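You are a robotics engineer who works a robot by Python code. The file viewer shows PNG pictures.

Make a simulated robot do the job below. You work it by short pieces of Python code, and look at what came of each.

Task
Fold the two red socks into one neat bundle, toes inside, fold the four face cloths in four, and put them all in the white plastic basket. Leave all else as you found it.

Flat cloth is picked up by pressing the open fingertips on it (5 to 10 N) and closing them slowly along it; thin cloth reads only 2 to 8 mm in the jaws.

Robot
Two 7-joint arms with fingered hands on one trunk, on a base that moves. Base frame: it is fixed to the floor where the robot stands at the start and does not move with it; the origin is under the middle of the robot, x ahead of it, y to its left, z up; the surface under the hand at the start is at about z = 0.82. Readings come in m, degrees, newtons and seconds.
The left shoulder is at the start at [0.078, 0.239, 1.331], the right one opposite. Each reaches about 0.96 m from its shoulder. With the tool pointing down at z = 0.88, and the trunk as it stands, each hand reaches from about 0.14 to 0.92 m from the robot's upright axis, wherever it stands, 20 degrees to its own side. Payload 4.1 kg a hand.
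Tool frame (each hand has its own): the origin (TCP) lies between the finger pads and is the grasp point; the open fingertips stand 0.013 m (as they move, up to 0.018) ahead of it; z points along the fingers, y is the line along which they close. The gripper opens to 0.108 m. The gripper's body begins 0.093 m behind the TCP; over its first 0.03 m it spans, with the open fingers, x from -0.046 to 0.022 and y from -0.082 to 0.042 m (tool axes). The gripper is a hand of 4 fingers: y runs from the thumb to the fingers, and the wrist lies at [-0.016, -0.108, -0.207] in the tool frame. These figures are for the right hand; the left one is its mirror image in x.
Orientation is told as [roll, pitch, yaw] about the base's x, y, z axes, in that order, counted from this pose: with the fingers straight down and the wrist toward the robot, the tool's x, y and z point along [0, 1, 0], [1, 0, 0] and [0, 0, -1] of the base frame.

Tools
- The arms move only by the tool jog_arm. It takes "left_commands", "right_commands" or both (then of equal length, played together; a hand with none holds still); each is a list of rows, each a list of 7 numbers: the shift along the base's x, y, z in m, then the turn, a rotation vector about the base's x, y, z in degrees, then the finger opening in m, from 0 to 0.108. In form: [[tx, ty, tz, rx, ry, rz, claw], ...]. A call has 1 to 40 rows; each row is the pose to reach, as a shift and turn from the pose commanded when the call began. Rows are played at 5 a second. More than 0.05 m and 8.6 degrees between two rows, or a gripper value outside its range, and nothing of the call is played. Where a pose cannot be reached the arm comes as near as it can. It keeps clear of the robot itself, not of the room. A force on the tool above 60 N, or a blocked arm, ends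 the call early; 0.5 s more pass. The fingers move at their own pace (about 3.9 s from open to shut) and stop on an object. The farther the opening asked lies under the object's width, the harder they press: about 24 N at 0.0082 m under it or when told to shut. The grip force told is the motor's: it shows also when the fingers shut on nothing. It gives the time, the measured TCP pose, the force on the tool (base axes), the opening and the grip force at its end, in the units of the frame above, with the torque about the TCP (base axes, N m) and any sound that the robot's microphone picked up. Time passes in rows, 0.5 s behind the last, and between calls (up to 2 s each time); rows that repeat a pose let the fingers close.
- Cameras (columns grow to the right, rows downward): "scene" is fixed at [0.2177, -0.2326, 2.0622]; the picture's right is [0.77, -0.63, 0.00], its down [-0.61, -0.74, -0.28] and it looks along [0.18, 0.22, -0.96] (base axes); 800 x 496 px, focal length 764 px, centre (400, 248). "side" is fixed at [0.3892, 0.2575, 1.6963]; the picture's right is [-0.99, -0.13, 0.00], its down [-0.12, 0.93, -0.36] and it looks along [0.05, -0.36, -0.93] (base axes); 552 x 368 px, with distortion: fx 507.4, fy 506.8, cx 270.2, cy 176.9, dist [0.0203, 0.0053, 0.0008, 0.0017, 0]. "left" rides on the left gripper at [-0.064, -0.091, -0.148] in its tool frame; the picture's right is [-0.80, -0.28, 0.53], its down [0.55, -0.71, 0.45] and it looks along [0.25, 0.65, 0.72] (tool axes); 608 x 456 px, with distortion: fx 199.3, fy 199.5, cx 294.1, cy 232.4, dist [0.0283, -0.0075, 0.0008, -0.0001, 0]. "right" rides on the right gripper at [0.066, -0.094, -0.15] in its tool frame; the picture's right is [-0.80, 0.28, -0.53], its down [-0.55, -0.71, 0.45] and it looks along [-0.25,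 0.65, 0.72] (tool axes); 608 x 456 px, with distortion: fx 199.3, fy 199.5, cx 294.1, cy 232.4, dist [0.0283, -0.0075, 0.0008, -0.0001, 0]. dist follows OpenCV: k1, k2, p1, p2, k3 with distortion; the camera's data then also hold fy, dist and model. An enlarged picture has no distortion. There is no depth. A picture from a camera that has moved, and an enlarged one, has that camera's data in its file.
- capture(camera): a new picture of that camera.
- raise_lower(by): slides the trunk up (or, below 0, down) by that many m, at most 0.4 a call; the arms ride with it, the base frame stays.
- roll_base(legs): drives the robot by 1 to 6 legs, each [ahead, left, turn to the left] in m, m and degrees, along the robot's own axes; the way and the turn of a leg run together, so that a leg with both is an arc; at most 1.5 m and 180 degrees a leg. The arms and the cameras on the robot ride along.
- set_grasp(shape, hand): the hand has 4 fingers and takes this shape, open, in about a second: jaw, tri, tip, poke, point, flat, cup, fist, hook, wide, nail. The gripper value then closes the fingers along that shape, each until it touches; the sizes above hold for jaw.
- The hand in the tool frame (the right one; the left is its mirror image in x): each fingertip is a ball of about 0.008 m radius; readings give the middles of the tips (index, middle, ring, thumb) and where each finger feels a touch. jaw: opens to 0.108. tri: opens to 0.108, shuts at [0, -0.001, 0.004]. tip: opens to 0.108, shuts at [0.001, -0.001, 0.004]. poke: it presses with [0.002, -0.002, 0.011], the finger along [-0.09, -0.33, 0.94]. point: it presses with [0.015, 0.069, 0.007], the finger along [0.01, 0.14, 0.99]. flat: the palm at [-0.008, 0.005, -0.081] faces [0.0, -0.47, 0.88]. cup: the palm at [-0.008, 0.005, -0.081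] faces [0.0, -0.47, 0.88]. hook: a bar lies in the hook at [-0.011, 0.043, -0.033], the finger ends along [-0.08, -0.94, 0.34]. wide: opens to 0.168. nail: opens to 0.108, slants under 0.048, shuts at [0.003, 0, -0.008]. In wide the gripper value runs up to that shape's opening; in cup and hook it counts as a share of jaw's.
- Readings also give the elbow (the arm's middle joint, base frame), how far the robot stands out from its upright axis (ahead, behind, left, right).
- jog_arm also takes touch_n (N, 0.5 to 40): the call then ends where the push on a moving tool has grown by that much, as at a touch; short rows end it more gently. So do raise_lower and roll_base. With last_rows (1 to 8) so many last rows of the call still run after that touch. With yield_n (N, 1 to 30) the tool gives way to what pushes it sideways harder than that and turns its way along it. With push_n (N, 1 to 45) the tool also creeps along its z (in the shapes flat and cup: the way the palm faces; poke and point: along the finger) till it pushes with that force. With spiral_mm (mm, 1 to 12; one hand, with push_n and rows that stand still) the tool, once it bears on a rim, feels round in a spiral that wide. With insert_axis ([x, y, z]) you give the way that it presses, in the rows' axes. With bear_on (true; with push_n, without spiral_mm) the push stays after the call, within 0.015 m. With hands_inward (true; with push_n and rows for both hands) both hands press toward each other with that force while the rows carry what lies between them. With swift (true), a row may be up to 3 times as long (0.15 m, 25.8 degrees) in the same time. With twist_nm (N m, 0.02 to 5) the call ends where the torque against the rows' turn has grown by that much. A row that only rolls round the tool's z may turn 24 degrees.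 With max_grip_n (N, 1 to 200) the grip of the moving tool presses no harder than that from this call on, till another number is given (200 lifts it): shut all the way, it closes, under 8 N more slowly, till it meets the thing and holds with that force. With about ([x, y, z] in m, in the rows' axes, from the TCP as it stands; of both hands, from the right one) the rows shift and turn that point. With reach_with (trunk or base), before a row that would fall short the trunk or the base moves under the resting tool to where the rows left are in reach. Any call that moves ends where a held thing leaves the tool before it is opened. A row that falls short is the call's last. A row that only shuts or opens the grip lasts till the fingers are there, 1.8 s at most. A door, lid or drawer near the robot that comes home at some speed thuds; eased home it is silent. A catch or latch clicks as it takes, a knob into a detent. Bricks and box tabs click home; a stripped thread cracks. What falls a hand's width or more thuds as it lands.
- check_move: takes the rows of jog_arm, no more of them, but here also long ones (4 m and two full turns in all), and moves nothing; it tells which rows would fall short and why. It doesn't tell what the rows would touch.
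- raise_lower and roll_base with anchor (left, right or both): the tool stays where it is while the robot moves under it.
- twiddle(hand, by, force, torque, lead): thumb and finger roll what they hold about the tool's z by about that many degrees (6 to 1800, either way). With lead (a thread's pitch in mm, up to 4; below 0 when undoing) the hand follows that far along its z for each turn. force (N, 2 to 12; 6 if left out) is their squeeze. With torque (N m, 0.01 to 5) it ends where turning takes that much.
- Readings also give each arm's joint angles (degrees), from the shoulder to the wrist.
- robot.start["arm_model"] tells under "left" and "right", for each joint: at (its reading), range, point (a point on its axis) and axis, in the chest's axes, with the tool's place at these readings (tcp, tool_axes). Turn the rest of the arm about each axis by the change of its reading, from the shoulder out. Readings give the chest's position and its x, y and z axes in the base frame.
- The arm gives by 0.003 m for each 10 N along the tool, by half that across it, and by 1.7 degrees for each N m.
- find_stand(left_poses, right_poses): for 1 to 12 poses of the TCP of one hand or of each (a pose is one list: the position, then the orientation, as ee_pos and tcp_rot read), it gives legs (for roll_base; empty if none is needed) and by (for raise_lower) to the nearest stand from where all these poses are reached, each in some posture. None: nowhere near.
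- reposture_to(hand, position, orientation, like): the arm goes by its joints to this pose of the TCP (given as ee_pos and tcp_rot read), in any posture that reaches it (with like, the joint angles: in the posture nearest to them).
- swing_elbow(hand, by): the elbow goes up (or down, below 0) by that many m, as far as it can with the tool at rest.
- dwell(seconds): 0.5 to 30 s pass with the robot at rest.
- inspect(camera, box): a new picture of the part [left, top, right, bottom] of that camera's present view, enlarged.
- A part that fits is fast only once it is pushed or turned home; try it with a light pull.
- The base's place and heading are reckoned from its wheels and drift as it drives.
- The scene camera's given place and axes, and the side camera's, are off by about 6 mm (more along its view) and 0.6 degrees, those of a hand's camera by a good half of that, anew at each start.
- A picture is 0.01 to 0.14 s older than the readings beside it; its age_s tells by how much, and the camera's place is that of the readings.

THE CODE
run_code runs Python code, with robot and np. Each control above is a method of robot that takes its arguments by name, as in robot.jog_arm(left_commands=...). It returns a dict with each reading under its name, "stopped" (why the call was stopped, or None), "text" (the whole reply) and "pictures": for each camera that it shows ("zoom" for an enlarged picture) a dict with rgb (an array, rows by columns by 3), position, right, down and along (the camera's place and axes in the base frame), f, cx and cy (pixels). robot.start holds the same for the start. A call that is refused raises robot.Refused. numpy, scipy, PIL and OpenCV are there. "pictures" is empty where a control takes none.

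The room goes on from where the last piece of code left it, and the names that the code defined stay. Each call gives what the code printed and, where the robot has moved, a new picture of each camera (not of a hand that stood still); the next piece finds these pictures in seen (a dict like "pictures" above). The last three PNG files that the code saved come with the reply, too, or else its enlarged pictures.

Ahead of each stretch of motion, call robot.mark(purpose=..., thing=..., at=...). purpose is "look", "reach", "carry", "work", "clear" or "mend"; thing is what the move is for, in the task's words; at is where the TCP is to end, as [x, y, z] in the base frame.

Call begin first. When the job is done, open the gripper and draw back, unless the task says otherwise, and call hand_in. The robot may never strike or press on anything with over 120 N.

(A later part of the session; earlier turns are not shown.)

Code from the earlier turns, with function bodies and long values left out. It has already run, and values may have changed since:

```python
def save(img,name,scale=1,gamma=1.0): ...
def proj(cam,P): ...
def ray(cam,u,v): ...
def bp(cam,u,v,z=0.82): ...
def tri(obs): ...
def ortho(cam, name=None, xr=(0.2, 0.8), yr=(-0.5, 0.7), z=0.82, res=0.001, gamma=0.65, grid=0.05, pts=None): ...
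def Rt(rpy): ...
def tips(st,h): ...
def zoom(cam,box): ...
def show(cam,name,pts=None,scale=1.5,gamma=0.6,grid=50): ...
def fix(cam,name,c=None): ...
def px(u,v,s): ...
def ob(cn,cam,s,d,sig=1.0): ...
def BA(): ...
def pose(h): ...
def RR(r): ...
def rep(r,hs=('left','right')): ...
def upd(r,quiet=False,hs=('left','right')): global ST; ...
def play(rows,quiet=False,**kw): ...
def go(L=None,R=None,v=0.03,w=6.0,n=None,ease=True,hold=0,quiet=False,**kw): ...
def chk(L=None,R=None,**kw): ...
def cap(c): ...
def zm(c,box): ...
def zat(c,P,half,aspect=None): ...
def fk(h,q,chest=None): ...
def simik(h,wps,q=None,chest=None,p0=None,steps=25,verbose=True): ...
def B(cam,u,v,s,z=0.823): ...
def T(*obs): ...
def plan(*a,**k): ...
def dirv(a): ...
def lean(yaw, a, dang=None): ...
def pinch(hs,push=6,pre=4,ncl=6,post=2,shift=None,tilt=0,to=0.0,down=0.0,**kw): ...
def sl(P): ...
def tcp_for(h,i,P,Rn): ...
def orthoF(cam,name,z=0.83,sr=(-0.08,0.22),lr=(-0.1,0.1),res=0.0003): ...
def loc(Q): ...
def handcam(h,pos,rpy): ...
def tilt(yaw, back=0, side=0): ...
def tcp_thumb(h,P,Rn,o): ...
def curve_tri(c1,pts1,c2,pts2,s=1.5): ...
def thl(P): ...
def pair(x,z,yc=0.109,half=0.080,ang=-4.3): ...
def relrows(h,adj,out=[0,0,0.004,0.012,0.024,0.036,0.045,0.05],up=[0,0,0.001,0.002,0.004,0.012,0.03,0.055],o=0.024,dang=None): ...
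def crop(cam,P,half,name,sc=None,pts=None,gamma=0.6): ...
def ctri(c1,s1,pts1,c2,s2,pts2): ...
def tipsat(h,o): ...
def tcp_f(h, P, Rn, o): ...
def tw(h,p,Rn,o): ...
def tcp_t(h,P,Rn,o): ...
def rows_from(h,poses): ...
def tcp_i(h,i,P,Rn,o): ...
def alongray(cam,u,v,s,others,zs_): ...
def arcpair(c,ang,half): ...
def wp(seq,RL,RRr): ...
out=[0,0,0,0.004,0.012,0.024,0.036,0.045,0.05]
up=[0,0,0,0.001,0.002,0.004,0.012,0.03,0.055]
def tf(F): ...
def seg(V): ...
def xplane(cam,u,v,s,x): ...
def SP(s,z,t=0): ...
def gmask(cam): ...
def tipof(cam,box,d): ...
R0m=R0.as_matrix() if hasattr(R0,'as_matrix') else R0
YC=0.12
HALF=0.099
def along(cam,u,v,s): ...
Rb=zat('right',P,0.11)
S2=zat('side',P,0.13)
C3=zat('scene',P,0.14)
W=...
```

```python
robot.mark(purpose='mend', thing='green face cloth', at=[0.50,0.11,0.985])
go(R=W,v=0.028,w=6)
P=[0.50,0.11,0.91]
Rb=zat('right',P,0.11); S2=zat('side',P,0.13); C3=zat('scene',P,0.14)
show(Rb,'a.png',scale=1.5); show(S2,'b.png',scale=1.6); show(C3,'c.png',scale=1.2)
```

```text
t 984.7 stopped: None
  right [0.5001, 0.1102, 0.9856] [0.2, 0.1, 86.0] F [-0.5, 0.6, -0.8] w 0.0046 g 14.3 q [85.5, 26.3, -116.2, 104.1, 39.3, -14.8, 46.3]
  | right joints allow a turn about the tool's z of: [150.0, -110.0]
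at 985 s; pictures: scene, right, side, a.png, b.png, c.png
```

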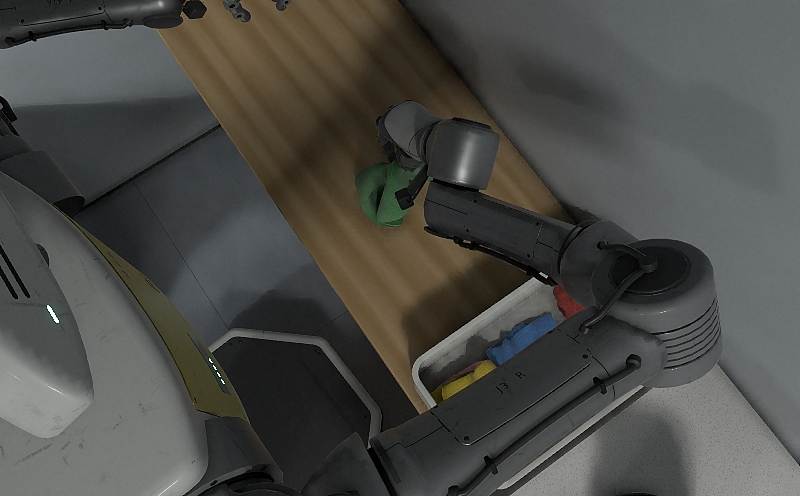

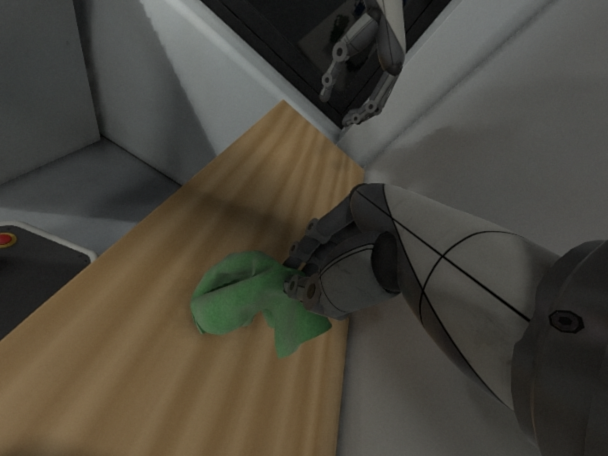

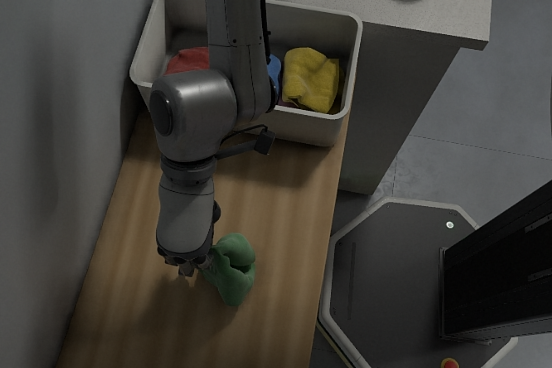

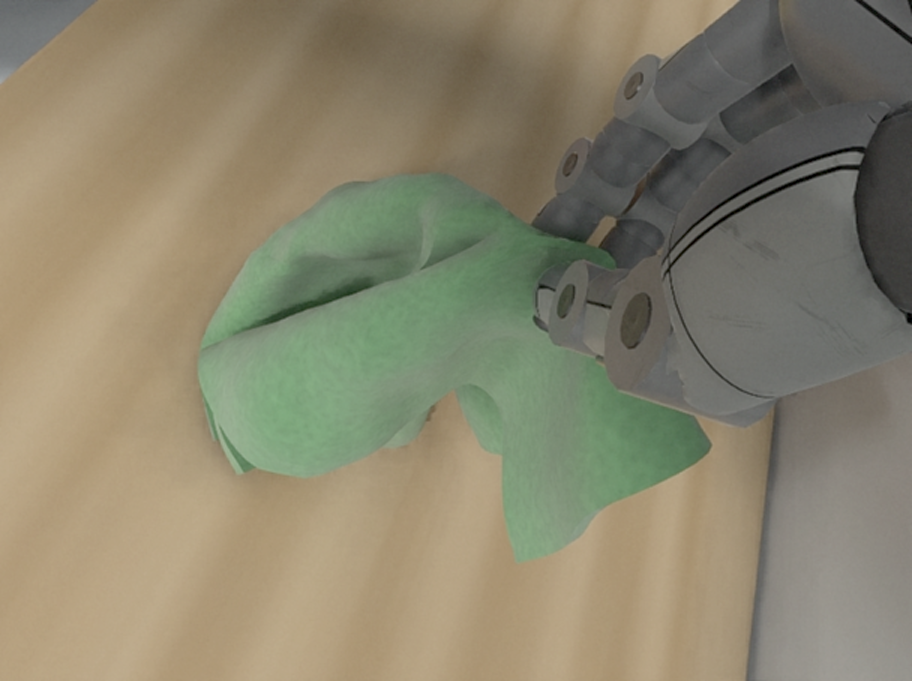

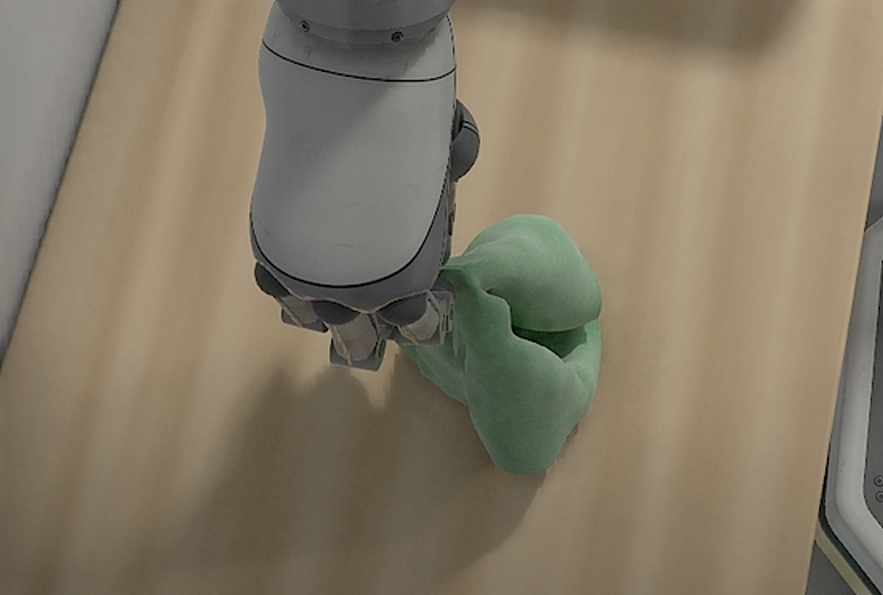

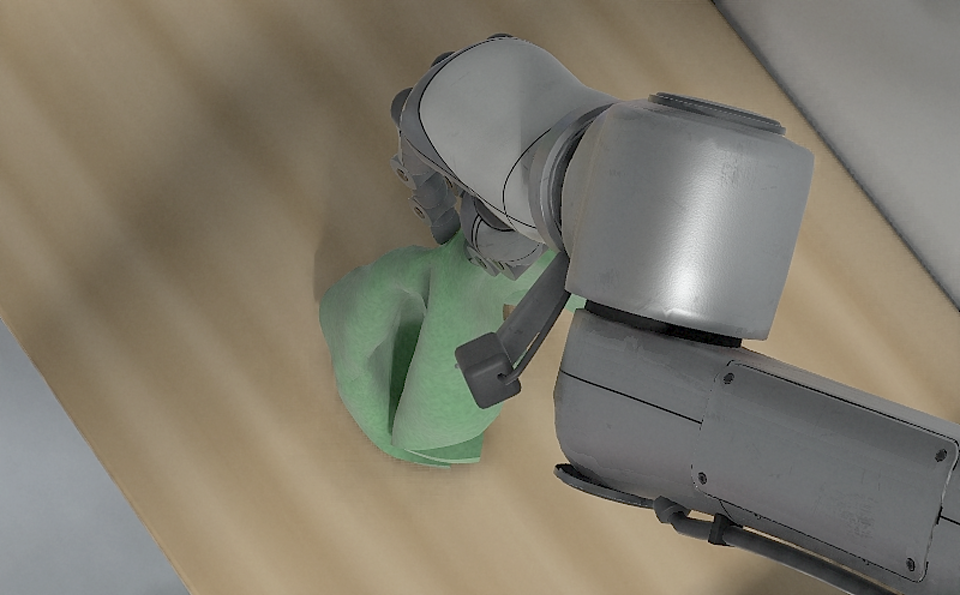

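```python
import dis
g=[k for k in globals() if not k.startswith('_')]
print(g)
for nm in ['RL','RRr']:
    print(nm, np.round(globals()[nm].as_euler('xyz',degrees=True),1))
print(out,up,YC,HALF)
def brief(f):
    s=[]
    for ins in dis.get_instructions(f):
        if ins.opname in ('RESUME','PRECALL','CACHE','PUSH_NULL','COPY_FREE_VARS','MAKE_CELL'): continue
        s.append((ins.opname.replace('LOAD_','').replace('STORE_','>')[:8]+':'+str(ins.argrepr))[:40])
    return ' '.join(s)
print(brief(pinch)); print(); print(brief(relrows)); print(); print(brief(wp))
```

```text
['robot', 'np', 'seen', 'cv2', 'json', 'Image', 'k', 'v', 'save', 'Rot', 'ImageDraw', 'proj', 'ray', 'bp', 'tri', 'ortho', 'S0', 'r', 'Z1', 'Z2', 'Z3', 'R0', 'Rt', 'tips', 'ST', 'zoom', 'show', 'Za', 'Zb', 'Zc', 'Zd', 'Ze', 'Zf', 'least_squares', 'CN', 'CORR', 'fix', 'px', 'OBS', 'ob', 'KN', 'h', 'i', 'p', 'ZP', 'BA', 'PchipInterpolator', 'OPEN', 'pose', 'RR', 'plan', 'rep', 'upd', 'play', 'go', 'chk', 'cap', 'zm', 'zat', 'Lw', 'Rw', 'sc', 'sd', 'rc', 'z', 'AM', 'fk', 'simik', 'dz', 'ch', 'SL1', 'ZY0', 'pinch', 'pl', 'pr', 'D', 'cdir', 'hd', 'TL', 'TR', 'up', 'rows', 'time', 'Zs', 'Zr', 'Zt', 'B', 'T', 'n', 'u', 'a', 'b', 'p0', 'r0', 's', 'yaw', 'o', 'half', 'P', 'A', 'dirv', 'lean', 'C', 'd', 'lat', 'F', 'Zl', 'Zq', 'tp', 'Zw', 'sl', 'e', 'th', 'l0', 'tt', 'Rn', 'tcp_for', 'P0', 'PT', 'tipc', 'V85', 'd2', 'Rm', 'sd_', 'w1', 'w2', 'n_', 't_', 'G', 'c', 'orthoF', 'Gp', 'e_', 'f_', 'loc', 'Q', 'E', 'Zb1', 'Zb2', 'i1', 'i2', 'i3', 'handcam', 'hc', 'uv', 'dd', 'P2', 'tilt', 'bk', 'tcp_thumb', 'Pt', 'y', 'ax', 'f', 'g', 'l', 'P4', 'P3', 'P1', 'nm', 'cam', 'Rr', 'Ll', 'curve_tri', 'K', 'sh', 'E2', 'q', 'thl', 'zt', 't', 'rl', 'rr', 'low_a', 'x', 'pair', 'RL', 'RRt', 'wp', 'relrows', 'pm', 'b2', 'Rw2', 'crop',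 'sb', 'sc_', 'F1', 'Bc', 'ctri', 'tipsat', 'tcp_f', 'tw', 'lz', 'E0', 'EE', 'tcp_t', 'rows_from', 'seq', 'poses', 'oo', 'yw', 'pi_', 'pc', 'tcp_i', 'R_0', 'pi0', 'tip', 'pa', 'im', 'E1', 'Rg', 'yt', 'Rl', 'Mg', 'G2', 'dd_', 'z1', 'z2', 'zs', 'zr', 'zc', 'lc', 'Lr', 'zl', 'sil', 'alongray', 'zl2', 'zs2', 'c4', 'c3', 'z3', 'c1', 'arcpair', 'a1', 'a2', 'a3', 'YC', 'HALF', 'RL_', 'RR_', 'yc', 'an', 'out', 'E4', 'c2', 'E3', 'S3', 'pre', 'depth', 'hf', 'TP', 'p_', 'R_', 'o_', 'f0', 'dx', 'CP', 'SP', 'W', 'S1', 'R1', 'C1', 'S2', 'R2', 'C2', 'L0', 'C0', 'cor', 'L1', 'L2', 'ap', 'M', 'ML', 'Lw2', 'RLc', 'off', 'PR', 'K2', 'yl', 'L3', 'nrm', 'G1', 'RnL', 'rowsL', 'pR', 'rR', 'NL', 'tL', 'PL', 'YL', 'AL', 'posesR', 'sp', 'AR', 'pL', 'rL', 'R3', 'tf', 'w', 'KF', 'I', 'ts', 'V', 'seg', 'RRr', 'lay', 'P_', 'p1', 'xs', 'inspect', 'types', 'Lb', 'Sb', 'Rs', 'Cs', 'Rb', 'Lf', 'xplane', 'pts', 'Ps', 'Rz', 'Cz', 'Cz2', 'G3', 'G4', 'e1', 'e2', 'G5', 'td', 'RG', 'G6', 'G7', 'Pc', 'H1', 'H2', 'H3', 'Ht', 'Hu', 'RC', 'Pg', 'H1b', 'gmask', 'ndi', 'tipof', 'Bs', 'cams', 'h1', 'h2', 'R0m', 'WL', 'WR', 'K1', 'K3', 'RLg', 'RRg', 'cs', 'Lz', 'RM', 'obs', 'ys', 'W2', 'Sz', 'C3', 'pin', 'along', 'W1', 'name', 'dis']
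RL [ -5.   0. -17.]
RRr [ 5.  0. 18.]
[0, 0, 0, 0.004, 0.012, 0.024, 0.036, 0.045, 0.05] [0, 0, 0, 0.001, 0.002, 0.004, 0.012, 0.03, 0.055] 0.12 0.099
BUILD_MA: >FAST:rows FAST:hs GET_ITER: EXTENDED: FOR_ITER:to L7 >FAST:h GLOBAL:OPEN FAST:h BINARY_S: >FAST:o GLOBAL:np ATTR:zeros + NULL|self FAST_FAS:pre, ncl BINARY_O:+ FAST:post BINARY_O:+ CONST:7 BUILD_TU: CALL: >FAST:a GLOBAL:np ATTR:r_ GLOBAL:np ATTR:zeros + NULL|self FAST:pre CALL: GLOBAL:np ATTR:linspace + NULL|self CONST:0 CONST:1 FAST:ncl CONST:1 BINARY_O:+ CALL: CONST:1 CONST:None BINARY_S: GLOBAL:np ATTR:ones + NULL|self FAST:post CALL: BUILD_TU: BINARY_S: >FAST:s FAST_FAS:o, to FAST:o BINARY_O:- FAST:s BINARY_O:* BINARY_O:+ FAST:a CONST:None CONST:None BUILD_SL: CONST:6 BUILD_TU: >SUBSCR: GLOBAL:Rt + NULL GLOBAL:ST FAST:h CONST:'_tcp_rot' BINARY_O:+ BINARY_S: CALL: >FAST_FA:Rm, Rm CONST:None CONST:None BUILD_SL: CONST:1 BUILD_TU: BINARY_S: ATTR:copy + NULL|self CALL: >FAST:y CONST:0 FAST:y CONST:2 >SUBSCR: FAST:y GLOBAL:np ATTR:linalg ATTR:norm + NULL|self FAST:y CALL: BINARY_O:/= >FAST:y GLOBAL:isinstance + NULL FAST:shift GLOBAL:dict CALL: TO_BOOL: POP_JUMP:to L2 FAST:shift ATTR:get + NULL|self FAST:h CONST:0 CALL: JUMP_FOR:to L3 FAST:shift COPY: TO_BOOL: POP_JUMP:to L3 POP_TOP: CONST:0 >FAST:sh GLOBAL:np ATTR:isscalar + NULL|self FAST:sh CALL: TO_BOOL: POP_JUMP:to L4 FAST:sh FAST:y BINARY_O:* >FAST:sh GLOBAL:np ATTR:outer + NULL|self FAST:s FAST:sh CALL: FAST:a CONST:None CONST:None BUILD_SL: CONST:None CONST:3 BUILD_SL: BUILD_TU: >SUBSCR: GLOBAL:isinstance + NULL FAST:tilt GLOBAL:dict CALL: TO_BOOL: POP_JUMP:to L5 FAST:tilt ATTR:get + NULL|self FAST:h CONST:0 CALL: JUMP_FOR:to L6 FAST:tilt >FAST:tl GLOBAL:np ATTR:outer + NULL|self FAST:s FAST:tl GLOBAL:np ATTR:cross + NULL|self BUILD_LI: CONST:(0, 0, 1) LIST_EXT: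 FAST:y CALL: BINARY_O:* CALL: FAST:a CONST:None CONST:None BUILD_SL: CONST:3 CONST:6 BUILD_SL: BUILD_TU: >SUBSCR: FAST_FAS:a, rows FAST:h >SUBSCR: EXTENDED: JUMP_BAC:to L1 END_FOR: POP_TOP: GLOBAL:play + NULL FAST:rows BUILD_TU: CONST:'push_n' FAST:push BUILD_MA: FAST:kw DICT_MER: CALL_FUN: RETURN_V:

FAST:dang POP_JUMP:to L1 GLOBAL:ST FAST:h CONST:'_tcp_rot' BINARY_O:+ BINARY_S: CONST:2 BINARY_S: JUMP_FOR:to L2 FAST:dang CONST:180 BINARY_O:+ >FAST:yaw GLOBAL:dirv + NULL FAST:yaw CALL: UNARY_NE: >FAST:d BUILD_LI: >FAST:rows GLOBAL:np ATTR:array + NULL|self FAST:adj GLOBAL:float CALL: >FAST:adj FAST:rows ATTR:append + NULL|self GLOBAL:np ATTR:r_ FAST:adj CONST:0.5 BINARY_O:* CONST:0 CONST:0 CONST:0 GLOBAL:OPEN FAST:h BINARY_S: BUILD_TU: BINARY_S: CALL: POP_TOP: FAST:rows ATTR:append + NULL|self GLOBAL:np ATTR:r_ FAST:adj CONST:0 CONST:0 CONST:0 GLOBAL:OPEN FAST:h BINARY_S: BUILD_TU: BINARY_S: CALL: POP_TOP: GLOBAL:zip + NULL FAST_FAS:out, up CALL: GET_ITER: FOR_ITER:to L4 UNPACK_S: >FAST_>F:s_, u_ FAST:rows ATTR:append + NULL|self GLOBAL:np ATTR:r_ FAST_FAS:adj, s_ FAST:d BINARY_O:* BINARY_O:+ CONST:0 CONST:0 FAST:u_ BUILD_LI: BINARY_O:+ CONST:0 CONST:0 CONST:0 FAST:o BUILD_TU: BINARY_S: CALL: POP_TOP: JUMP_BAC:to L3 END_FOR: POP_TOP: GLOBAL:np ATTR:array + NULL|self FAST:rows CALL: RETURN_V:

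BUILD_LI: >FAST:L BUILD_LI: >FAST:R FAST:seq GET_ITER: FOR_ITER:to L2 UNPACK_S: >FAST_>F:x, z GLOBAL:pair + NULL FAST_FAS:x, z GLOBAL:YC GLOBAL:HALF CONST:0 CALL: UNPACK_S: >FAST_>F:a, b FAST:L ATTR:append + NULL|self FAST_FAS:a, RL CONST:0 BUILD_TU: CALL: POP_TOP: FAST:R ATTR:append + NULL|self FAST_FAS:b, RRr CONST:0 BUILD_TU: CALL: POP_TOP: JUMP_BAC:to L1 END_FOR: POP_TOP: FAST_FAS:L, R BUILD_TU: RETURN_V:
at 985 s; pictures: none, as the robot has not moved
```

```python
def ang(R):
    M=R.as_matrix()@R0m if np.asarray(R0m).shape==(3,3) else None
    return np.round(R.as_euler('xyz',degrees=True),1)
def pw(Wl):
    for w in Wl:
        try: print('   ',np.round(w[0],4),np.round(w[1].as_euler('xyz',degrees=True),1),w[2])
        except Exception as e: print('   ?',w)
for nm in ['WL','WR','Lw','Rw','Lw2','Rw2','lay','posesR']:
    v=globals()[nm]; print(nm,type(v))
    try: pw(v)
    except Exception as e: print(v)
for nm in ['RLg','RRg','RG','RC','RM','RLc','RnL']:
    v=globals()[nm]
    try: print(nm,np.round(v.as_euler('xyz',degrees=True),1))
    except Exception as e: print(nm,type(v))
for nm in ['Pg','Pc','K1','K3','cs','G7','cor','h1','h2','H1']:
    v=globals()[nm]
    print(nm, v if not isinstance(v,dict) else list(v.keys())[:6])
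print(brief(pair))
P=[0.50,0.08,0.88]
Rb=zat('right',P,0.10); S2=zat('side',P,0.10); C3=zat('scene',P,0.10)
show(Rb,'a.png',scale=1.5); show(S2,'b.png',scale=1.6); show(C3,'c.png',scale=1.2)
```

```text
WL <class 'list'>
    [0.57 0.31 0.95] [ -3.   0. -15.] 0.03
    [0.51 0.4  1.  ] [  0.   0. -10.] 0.036
    [0.48 0.43 1.02] [ 0.  0. -8.] 0.04
WR <class 'list'>
    [0.555 0.05  0.925] [ 2.  0. 48.] 0.055
    [0.514 0.112 0.885] [-0. -1. 83.] 0.086
    [0.51   0.1185 0.8365] [ 0.  -1.  85.5] 0.086
Lw <class 'list'>
    [0.465 0.15  1.03 ] [-8.  0. -5.] 0.06
    [ 0.462 -0.15   1.015] [-10.   0.  -6.] 0.08
    [ 0.4623 -0.2478  0.9664] [-8. -4. -5.] 0.08
    [ 0.4623 -0.2528  0.8814] [-8. -4. -5.] 0.08
Rw <class 'list'>
    [ 0.555 -0.26   1.09 ] [ 0.  0. -2.] 0
    [ 0.575 -0.27   1.15 ] [ 0.  0. -2.] 0
    [ 0.575 -0.27   1.15 ] [ 0.  0. -2.] 0
    [ 0.575 -0.27   1.15 ] [ 0.  0. -2.] 0
Lw2 <class 'list'>
    [0.545 0.275 1.16 ] [ -3. -16. -80.] 0.03
    [0.545 0.33  1.17 ] [-22.  -8. -45.] 0.03
    [0.545 0.345 1.1  ] [-52.   0.  -5.] 0.028
    [0.55 0.31 1.02] [-70.   0.  15.] 0.026
Rw2 <class 'list'>
    [0.555 0.147 1.192] [38.  0. -3.] 0
    [0.553 0.13  1.2  ] [25.  0. -2.] 0
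    [0.55  0.115 1.205] [14.  0.  0.] 0
    [0.55  0.11  1.205] [10.  0.  0.] 0
lay <class 'list'>
   ? ((0.497, -0.244, 0.995), Rotation.from_matrix(array([[ 0.9113,  0.0698, -0.4057],
                            [-0.0637,  0.9976,  0.0284],
                            [ 0.4067, -0.    ,  0.9135]])))
   ? ((0.47, -0.244, 0.972), Rotation.from_matrix(array([[ 0.9249,  0.0698, -0.3737],
                            [-0.0647,  0.9976,  0.0261],
                            [ 0.3746, -0.    ,  0.9272]])))
   ? ((0.44, -0.244, 0.94), Rotation.from_matrix(array([[ 0.954 ,  0.0698, -0.2917],
                            [-0.0667,  0.9976,  0.0204],
                            [ 0.2924, -0.    ,  0.9563]])))
   ? ((0.42, -0.244, 0.91), Rotation.from_matrix(array([[ 0.9758,  0.0698, -0.2074],
                            [-0.0682,  0.9976,  0.0145],
                            [ 0.2079, -0.    ,  0.9781]])))
   ? ((0.408, -0.244, 0.888), Rotation.from_matrix(array([[ 0.9853,  0.0698, -0.1561],
                            [-0.0689,  0.9976,  0.0109],
                            [ 0.1564,  0.    ,  0.9877]])))
posesR <class 'list'>
    [0.6007 0.1402 1.1998] [ 11.8   5.6 -58. ] 0
    [0.6007 0.1402 1.1998] [ 11.8   5.6 -58. ] 0
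    [0.6007 0.1402 1.1998] [ 11.8   5.6 -58. ] 0
    [0.6007 0.1402 1.1998] [ 11.8   5.6 -58. ] 0
    [0.6007 0.1402 1.1998] [ 11.8   5.6 -58. ] 0
    [0.6007 0.1402 1.1998] [ 11.8   5.6 -58. ] 0
    [0.5998 0.1396 1.1999] [ 11.9   5.9 -56.2] 0
    [0.598  0.1384 1.2   ] [ 11.8   5.8 -52.6] 0
    [0.5954 0.1365 1.2002] [ 11.6   5.7 -47.2] 0
    [0.5918 0.1341 1.2005] [ 11.3   5.5 -40. ] 0
    [0.5883 0.1316 1.2008] [ 11.1   5.2 -32.8] 0
    [0.5847 0.1292 1.2011] [ 10.8   5.  -25.6] 0
    [0.5812 0.1268 1.2013] [ 10.5   4.8 -18.5] 0
    [0.5776 0.1243 1.2016] [ 10.2   4.6 -11.3] 0
    [0.5741 0.1219 1.2019] [10.   4.4 -4.1] 0
    [0.5705 0.1194 1.2022] [9.7 4.2 3.1] 0
    [0.567  0.117  1.2025] [ 9.4  3.9 10.3] 0
    [0.5634 0.1145 1.2028] [ 9.2  3.7 17.5] 0
    [0.5599 0.1121 1.203 ] [ 8.9  3.5 24.7] 0
    [0.5563 0.1097 1.2033] [ 8.6  3.3 31.9] 0
    [0.5528 0.1072 1.2036] [ 8.4  3.1 39.1] 0
    [0.5492 0.1048 1.2039] [ 8.1  2.9 46.2] 0
    [0.5457 0.1023 1.2042] [ 7.8  2.6 53.4] 0
    [0.5421 0.0999 1.2044] [ 7.5  2.4 60.6] 0
    [0.5386 0.0974 1.2047] [ 7.3  2.2 67.8] 0
    [0.535 0.095 1.205] [ 7.  2. 75.] 0
RLg [ -5.   0. -20.]
RRg [ 5.  0. 15.]
RG [  0. -30.  55.]
RC [70. -7. 33.]
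RM [ 0.  -1.  85.5]
RLc [ -0. -18. -90.]
RnL [-8. -4. -5.]
Pg [0.575 0.325 1.031]
Pc [0.584 0.282 1.017]
K1 ['position', 'right', 'down', 'along', 'f', 'cx']
K3 ['position', 'right', 'down', 'along', 'f', 'cx']
cs ['FL', 'NL', 'NR', 'NRs', 'FR', 'FRlow']
G7 ['position', 'right', 'down', 'along', 'f', 'cx']
cor [0.5295 0.4603 0.826 ]
h1 ['position', 'right', 'down', 'along', 'f', 'cx']
h2 ['position', 'right', 'down', 'along', 'f', 'cx']
H1 ['position', 'right', 'down', 'along', 'f', 'cx']
GLOBAL:dirv + NULL CONST:90 FAST:ang BINARY_O:+ CALL: >FAST:u GLOBAL:np ATTR:array + NULL|self FAST_FAS:x, yc FAST:z BUILD_LI: CALL: >FAST_FA:c, c FAST_FAS:half, u BINARY_O:* BINARY_O:+ FAST_FAS:c, half FAST:u BINARY_O:* BINARY_O:- BUILD_TU: RETURN_V:
at 985 s; pictures: a.png, b.png, c.png
```

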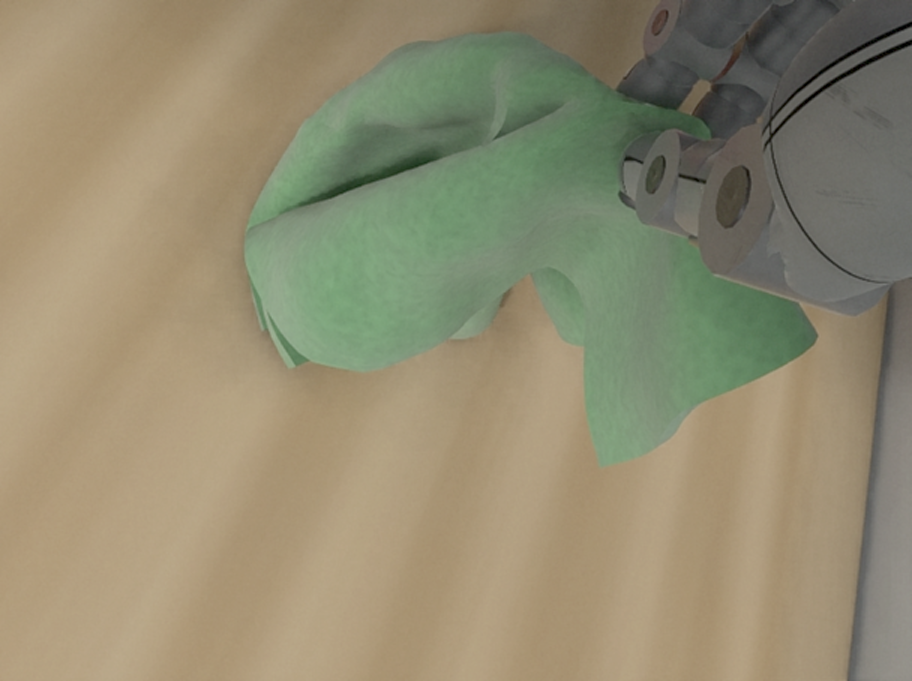

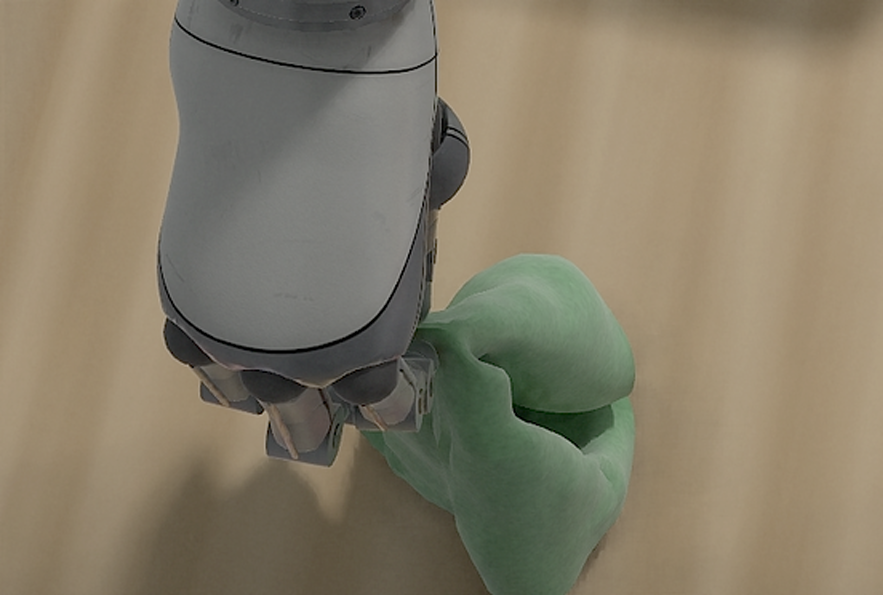

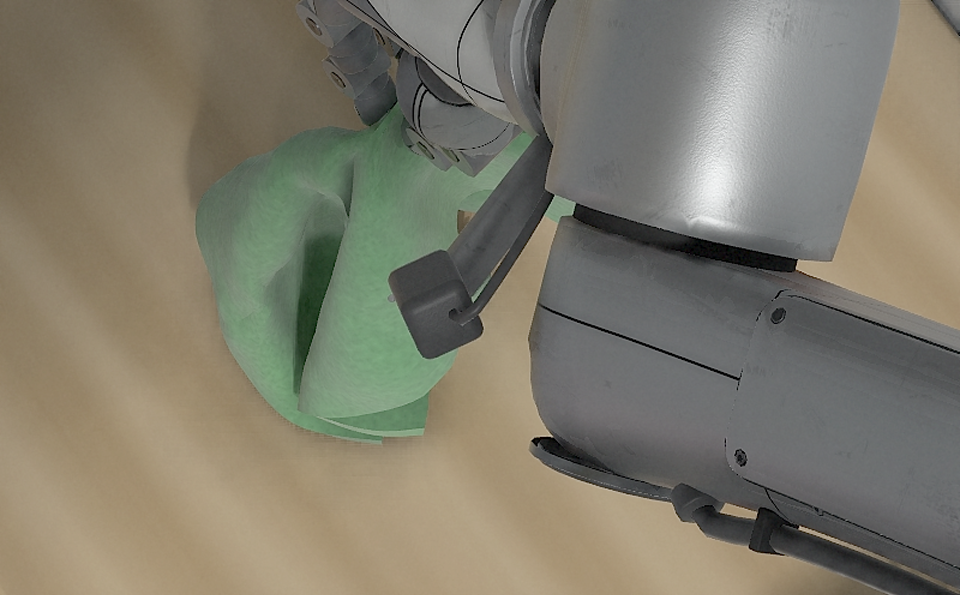

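```python
pin=pose('right')[0]-np.array([0,0,0.004])
for uv in [(603,465),(817,338),(585,345)]:
    print(uv)
    for z in np.arange(0.98,0.83,-0.02):
        p=B(Rb,*uv,1.5,z); print('   z %.2f'%z,np.round(p,3),'d=%.3f'%np.linalg.norm(p-pin), np.round(np.array(proj(C3,p))*1.2))
print(T((Rb,293,367,1.5),(C3,424,433,1.2)), T((Rb,263,328,1.5),(C3,382,441,1.2)))
```

```text
(603, 465)
   z 0.98 [0.505 0.05  0.98 ] d=0.060 [558. 249.]
   z 0.96 [0.515 0.053 0.96 ] d=0.063 [575. 245.]
   z 0.94 [0.525 0.056 0.94 ] d=0.073 [591. 242.]
   z 0.92 [0.536 0.059 0.92 ] d=0.087 [606. 238.]
   z 0.90 [0.546 0.062 0.9  ] d=0.105 [621. 235.]
   z 0.88 [0.556 0.065 0.88 ] d=0.124 [635. 231.]
   z 0.86 [0.566 0.068 0.86 ] d=0.145 [649. 228.]
   z 0.84 [0.577 0.071 0.84 ] d=0.166 [662. 225.]
(817, 338)
   z 0.98 [0.549 0.088 0.98 ] d=0.054 [591.  78.]
   z 0.96 [0.566 0.096 0.96 ] d=0.070 [611.  55.]
   z 0.94 [0.582 0.104 0.94 ] d=0.092 [631.  34.]
   z 0.92 [0.598 0.112 0.92 ] d=0.116 [649.  13.]
   z 0.90 [0.614 0.12  0.9  ] d=0.140 [667.  -7.]
   z 0.88 [0.63  0.128 0.88 ] d=0.166 [684. -27.]
   z 0.86 [0.646 0.136 0.86 ] d=0.192 [700. -45.]
   z 0.84 [0.662 0.143 0.84 ] d=0.218 [716. -63.]
(585, 345)
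   z 0.98 [0.495 0.068 0.98 ] d=0.043 [498. 227.]
   z 0.96 [0.504 0.073 0.96 ] d=0.043 [508. 221.]
   z 0.94 [0.513 0.078 0.94 ] d=0.054 [518. 215.]
   z 0.92 [0.522 0.083 0.92 ] d=0.071 [527. 209.]
   z 0.90 [0.531 0.089 0.9  ] d=0.090 [536. 203.]
   z 0.88 [0.54  0.094 0.88 ] d=0.110 [545. 197.]
   z 0.86 [0.549 0.099 0.86 ] d=0.132 [553. 192.]
   z 0.84 [0.558 0.104 0.84 ] d=0.153 [561. 187.]
(array([0.4701, 0.0706, 0.811 ]), np.float64(2.3)) (array([0.4562, 0.0779, 0.8107]), np.float64(0.9))
at 985 s; pictures: none, as the robot has not moved
```

```python
robot.mark(purpose='mend', thing='green face cloth', at=[0.497,0.20,0.855])
go(R=[([0.501,0.128,0.935],tilt(86,3,0),0.0),([0.499,0.165,0.89],tilt(86,6,0),0.0),([0.497,0.20,0.856],tilt(86,8,0),0.0)],v=0.018,w=5)
P=[0.51,0.13,0.83]
Rb=zat('right',P,0.13); S2=zat('side',P,0.15); C3=zat('scene',P,0.15)
show(Rb,'a.png',scale=1.5); show(S2,'b.png',scale=1.6); show(C3,'c.png',scale=1.2)
```

```text
t 987.7 stopped: None
  right [0.498, 0.2001, 0.8553] [-0.1, 7.7, 86.1] F [-1.5, 0.5, 0.8] w 0.0038 g 14.2 q [82.0, -0.6, -126.8, 74.8, 58.7, -10.2, 38.7]
  | right joints allow a turn about the tool's z of: [100.0, -10.0]
at 988 s; pictures: scene, right, side, a.png, b.png, c.png
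```

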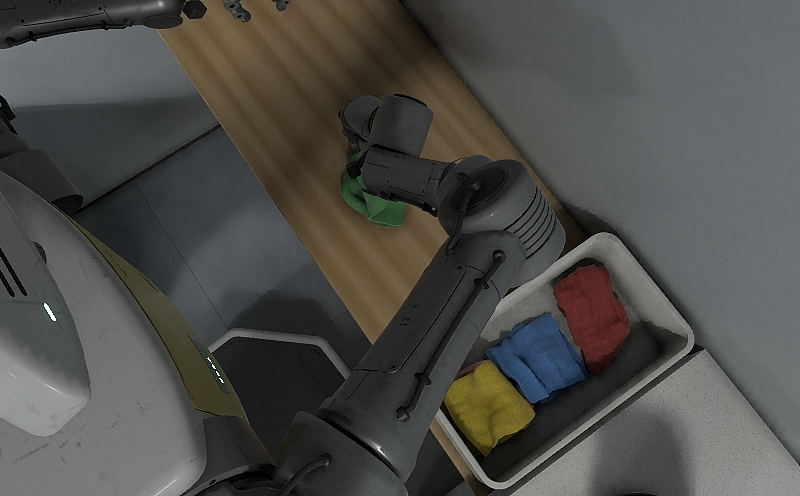

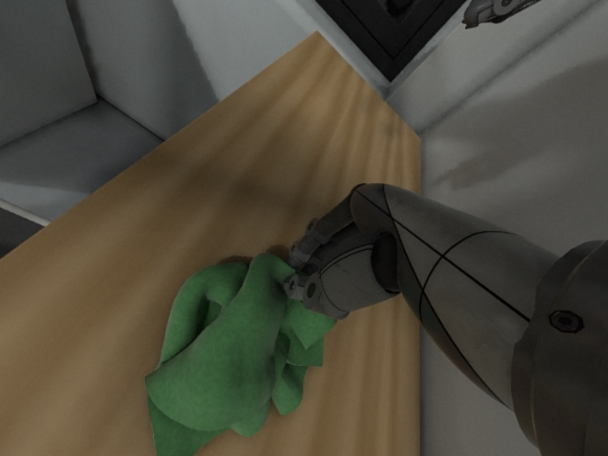

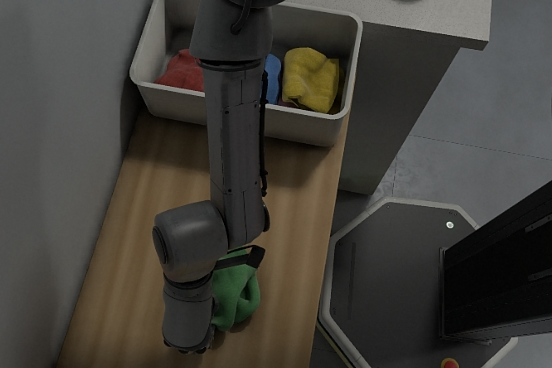

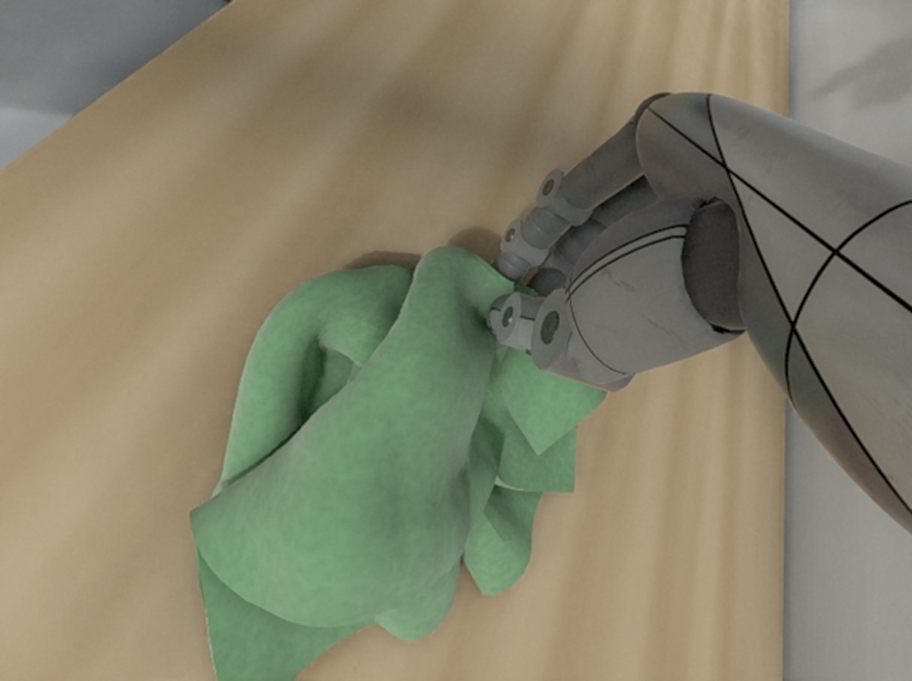

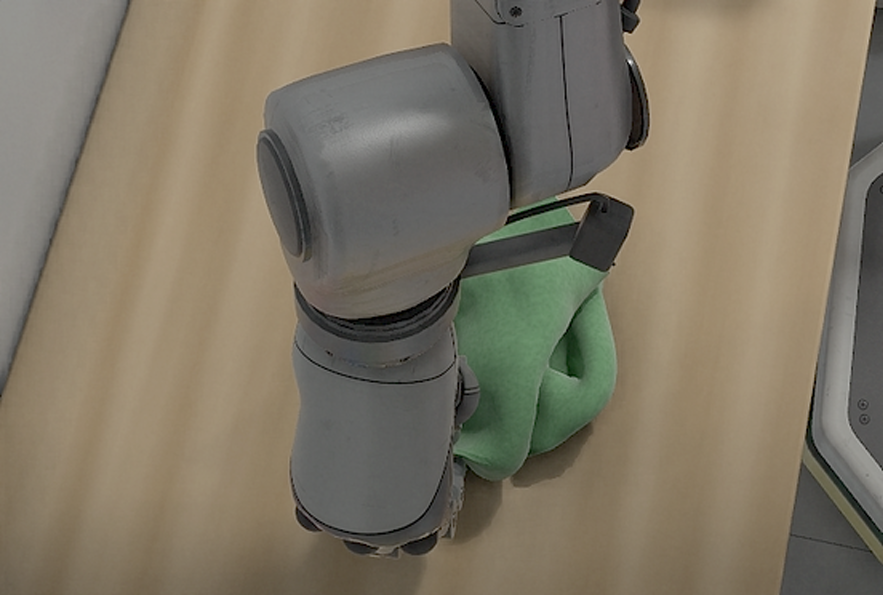

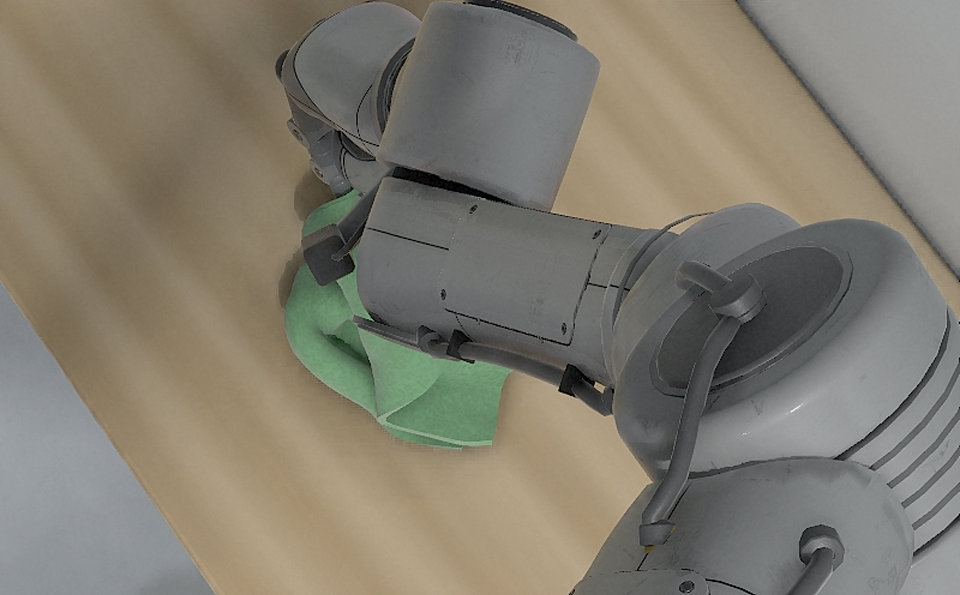

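```python
robot.mark(purpose='clear', thing='green face cloth', at=[0.53,-0.06,1.05])
p,Rn=pose('right')
play({'right':rows_from('right',[(p,Rn,0.012),(p+[0,0,0.001],Rn,0.02),(p+[0,0.002,0.006],Rn,0.028),(p+[0,0.004,0.02],Rn,0.032)])},max_grip_n=200,quiet=True)
go(R=[([0.502,0.19,0.93],tilt(84,5,0),0.036),([0.52,0.08,1.02],tilt(62,0,0),0.04),([0.53,-0.06,1.05],tilt(35,0,-15),0.04)],v=0.035,w=7)
P=[0.50,0.13,0.83]
Rb=zat('right',P,0.13); S2=zat('side',P,0.12); C3=zat('scene',P,0.12)
show(Rb,'a.png',scale=1.5); show(S2,'b.png',scale=1.6); show(C3,'c.png',scale=1.2)
```

```text
t 992.5 stopped: None
  right [0.5298, -0.0609, 1.0506] [14.9, 0.1, 34.9] F [-0.4, 0.5, 0.3] w 0.0378 g 0.0 q [62.1, 56.8, -90.4, 124.4, 31.7, -39.5, 74.7]
  | right joints allow a turn about the tool's z of: [110.0, -360.0]
at 992 s; pictures: scene, right, side, a.png, b.png, c.png
```

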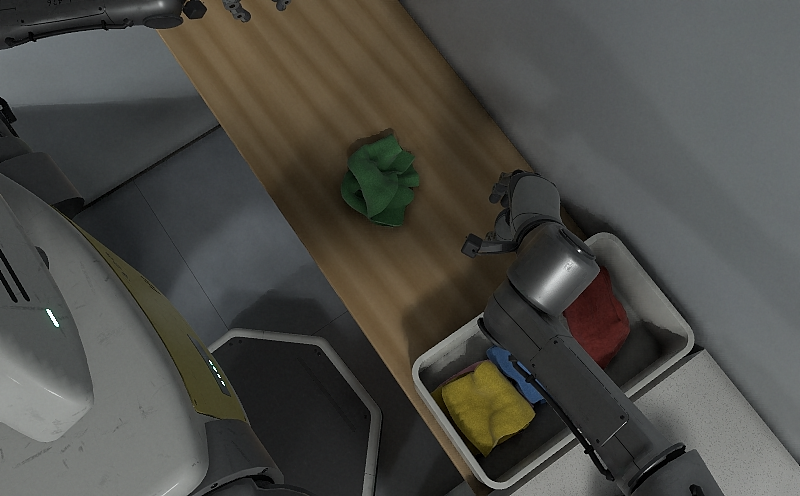

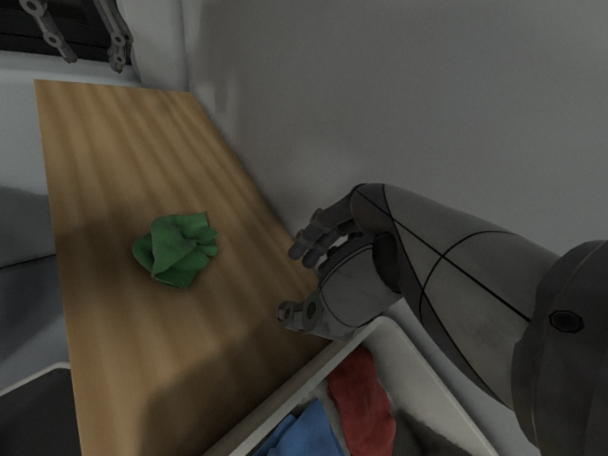

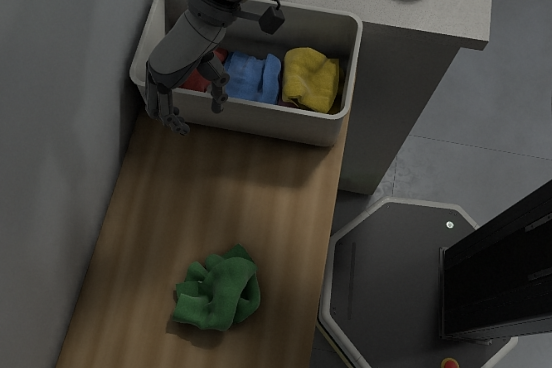

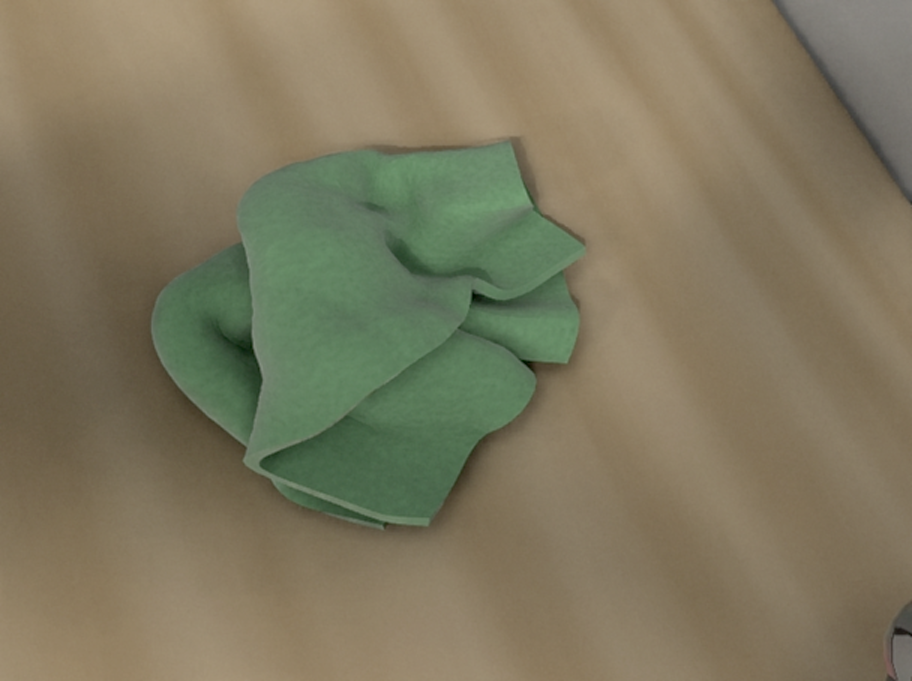

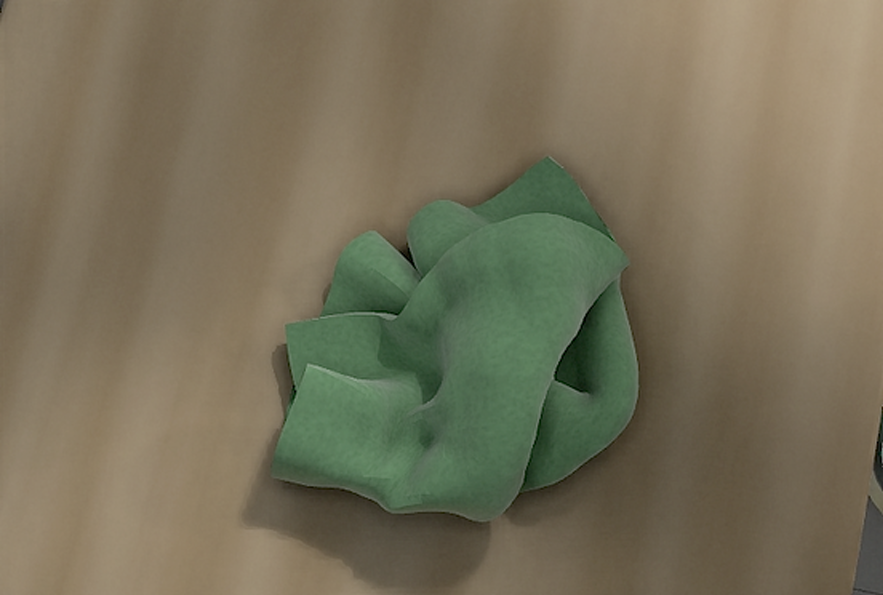

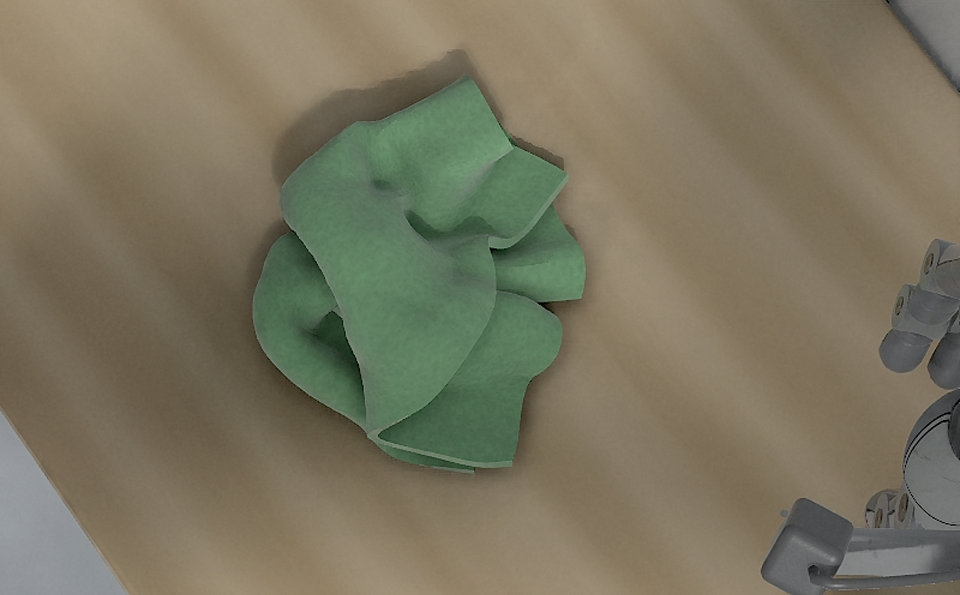

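```python
for name,obs in [('A',[(C3,512,464,1.2),(S2,549,156,1.6),(Rb,430,522,1.5)]),
                 ("A'",[(C3,473,471,1.2),(Rb,384,527,1.5)]),
                 ('A-edge1',[(C3,528,381,1.2),(S2,472,209,1.6),(Rb,477,440,1.5)]),
                 ('A-fold',[(C3,369,436,1.2),(S2,630,264,1.6),(Rb,246,461,1.5)]),
                 ('B',[(C3,567,174,1.2),(S2,286,324,1.6),(Rb,585,246,1.5)]),
                 ('B-e1',[(C3,513,147,1.2),(S2,308,365,1.6),(Rb,533,208,1.5)]),
                 ('B-e2',[(C3,505,244,1.2),(S2,380,316,1.6),(Rb,503,294,1.5)]),
                 ('M',[(C3,468,77,1.2),(S2,273,477,1.6),(Rb,510,142,1.5)]),
                 ('C',[(C3,583,298,1.2),(S2,375,232,1.6),(Rb,568,362,1.5)]),
                 ('C-e',[(C3,582,252,1.2),(S2,340,255,1.6),(Rb,578,315,1.5)]),
                 ('top',[(C3,440,405,1.2),(S2,545,215,1.6)]),
                 ('lobe',[(C3,558,325,1.2),(S2,428,205,1.6),(Rb,535,380,1.5)])]:
    print(name,T(*obs))
Z1=zat('scene',[0.55,0.16,0.84],0.06); Z2=zat('side',[0.55,0.16,0.84],0.06); Z3=zat('right',[0.55,0.16,0.84],0.07)
show(Z1,'a.png',scale=1.2); show(Z2,'b.png',scale=1.6); show(Z3,'c.png',scale=1.5)
```

```text
A (array([0.4664, 0.0661, 0.8302]), np.float64(2.6))
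A' (array([0.4553, 0.0784, 0.8132]), np.float64(0.6))
A-edge1 (array([0.494 , 0.0908, 0.8235]), np.float64(1.5))
A-fold (array([0.4268, 0.1082, 0.8415]), np.float64(2.7))
B (array([0.561 , 0.1482, 0.8325]), np.float64(1.1))
B-e1 (array([0.5467, 0.1652, 0.8472]), np.float64(2.4))
B-e2 (array([0.5233, 0.1404, 0.8318]), np.float64(2.4))
M (array([0.5549, 0.207 , 0.8364]), np.float64(2.0))
C (array([0.5338, 0.1052, 0.824 ]), np.float64(1.1))
C-e (array([0.544 , 0.1181, 0.8335]), np.float64(0.7))
top (array([0.4578, 0.0963, 0.8549]), np.float64(7.3))
lobe (array([0.5135, 0.0953, 0.8435]), np.float64(6.5))
at 992 s; pictures: a.png, b.png, c.png
```

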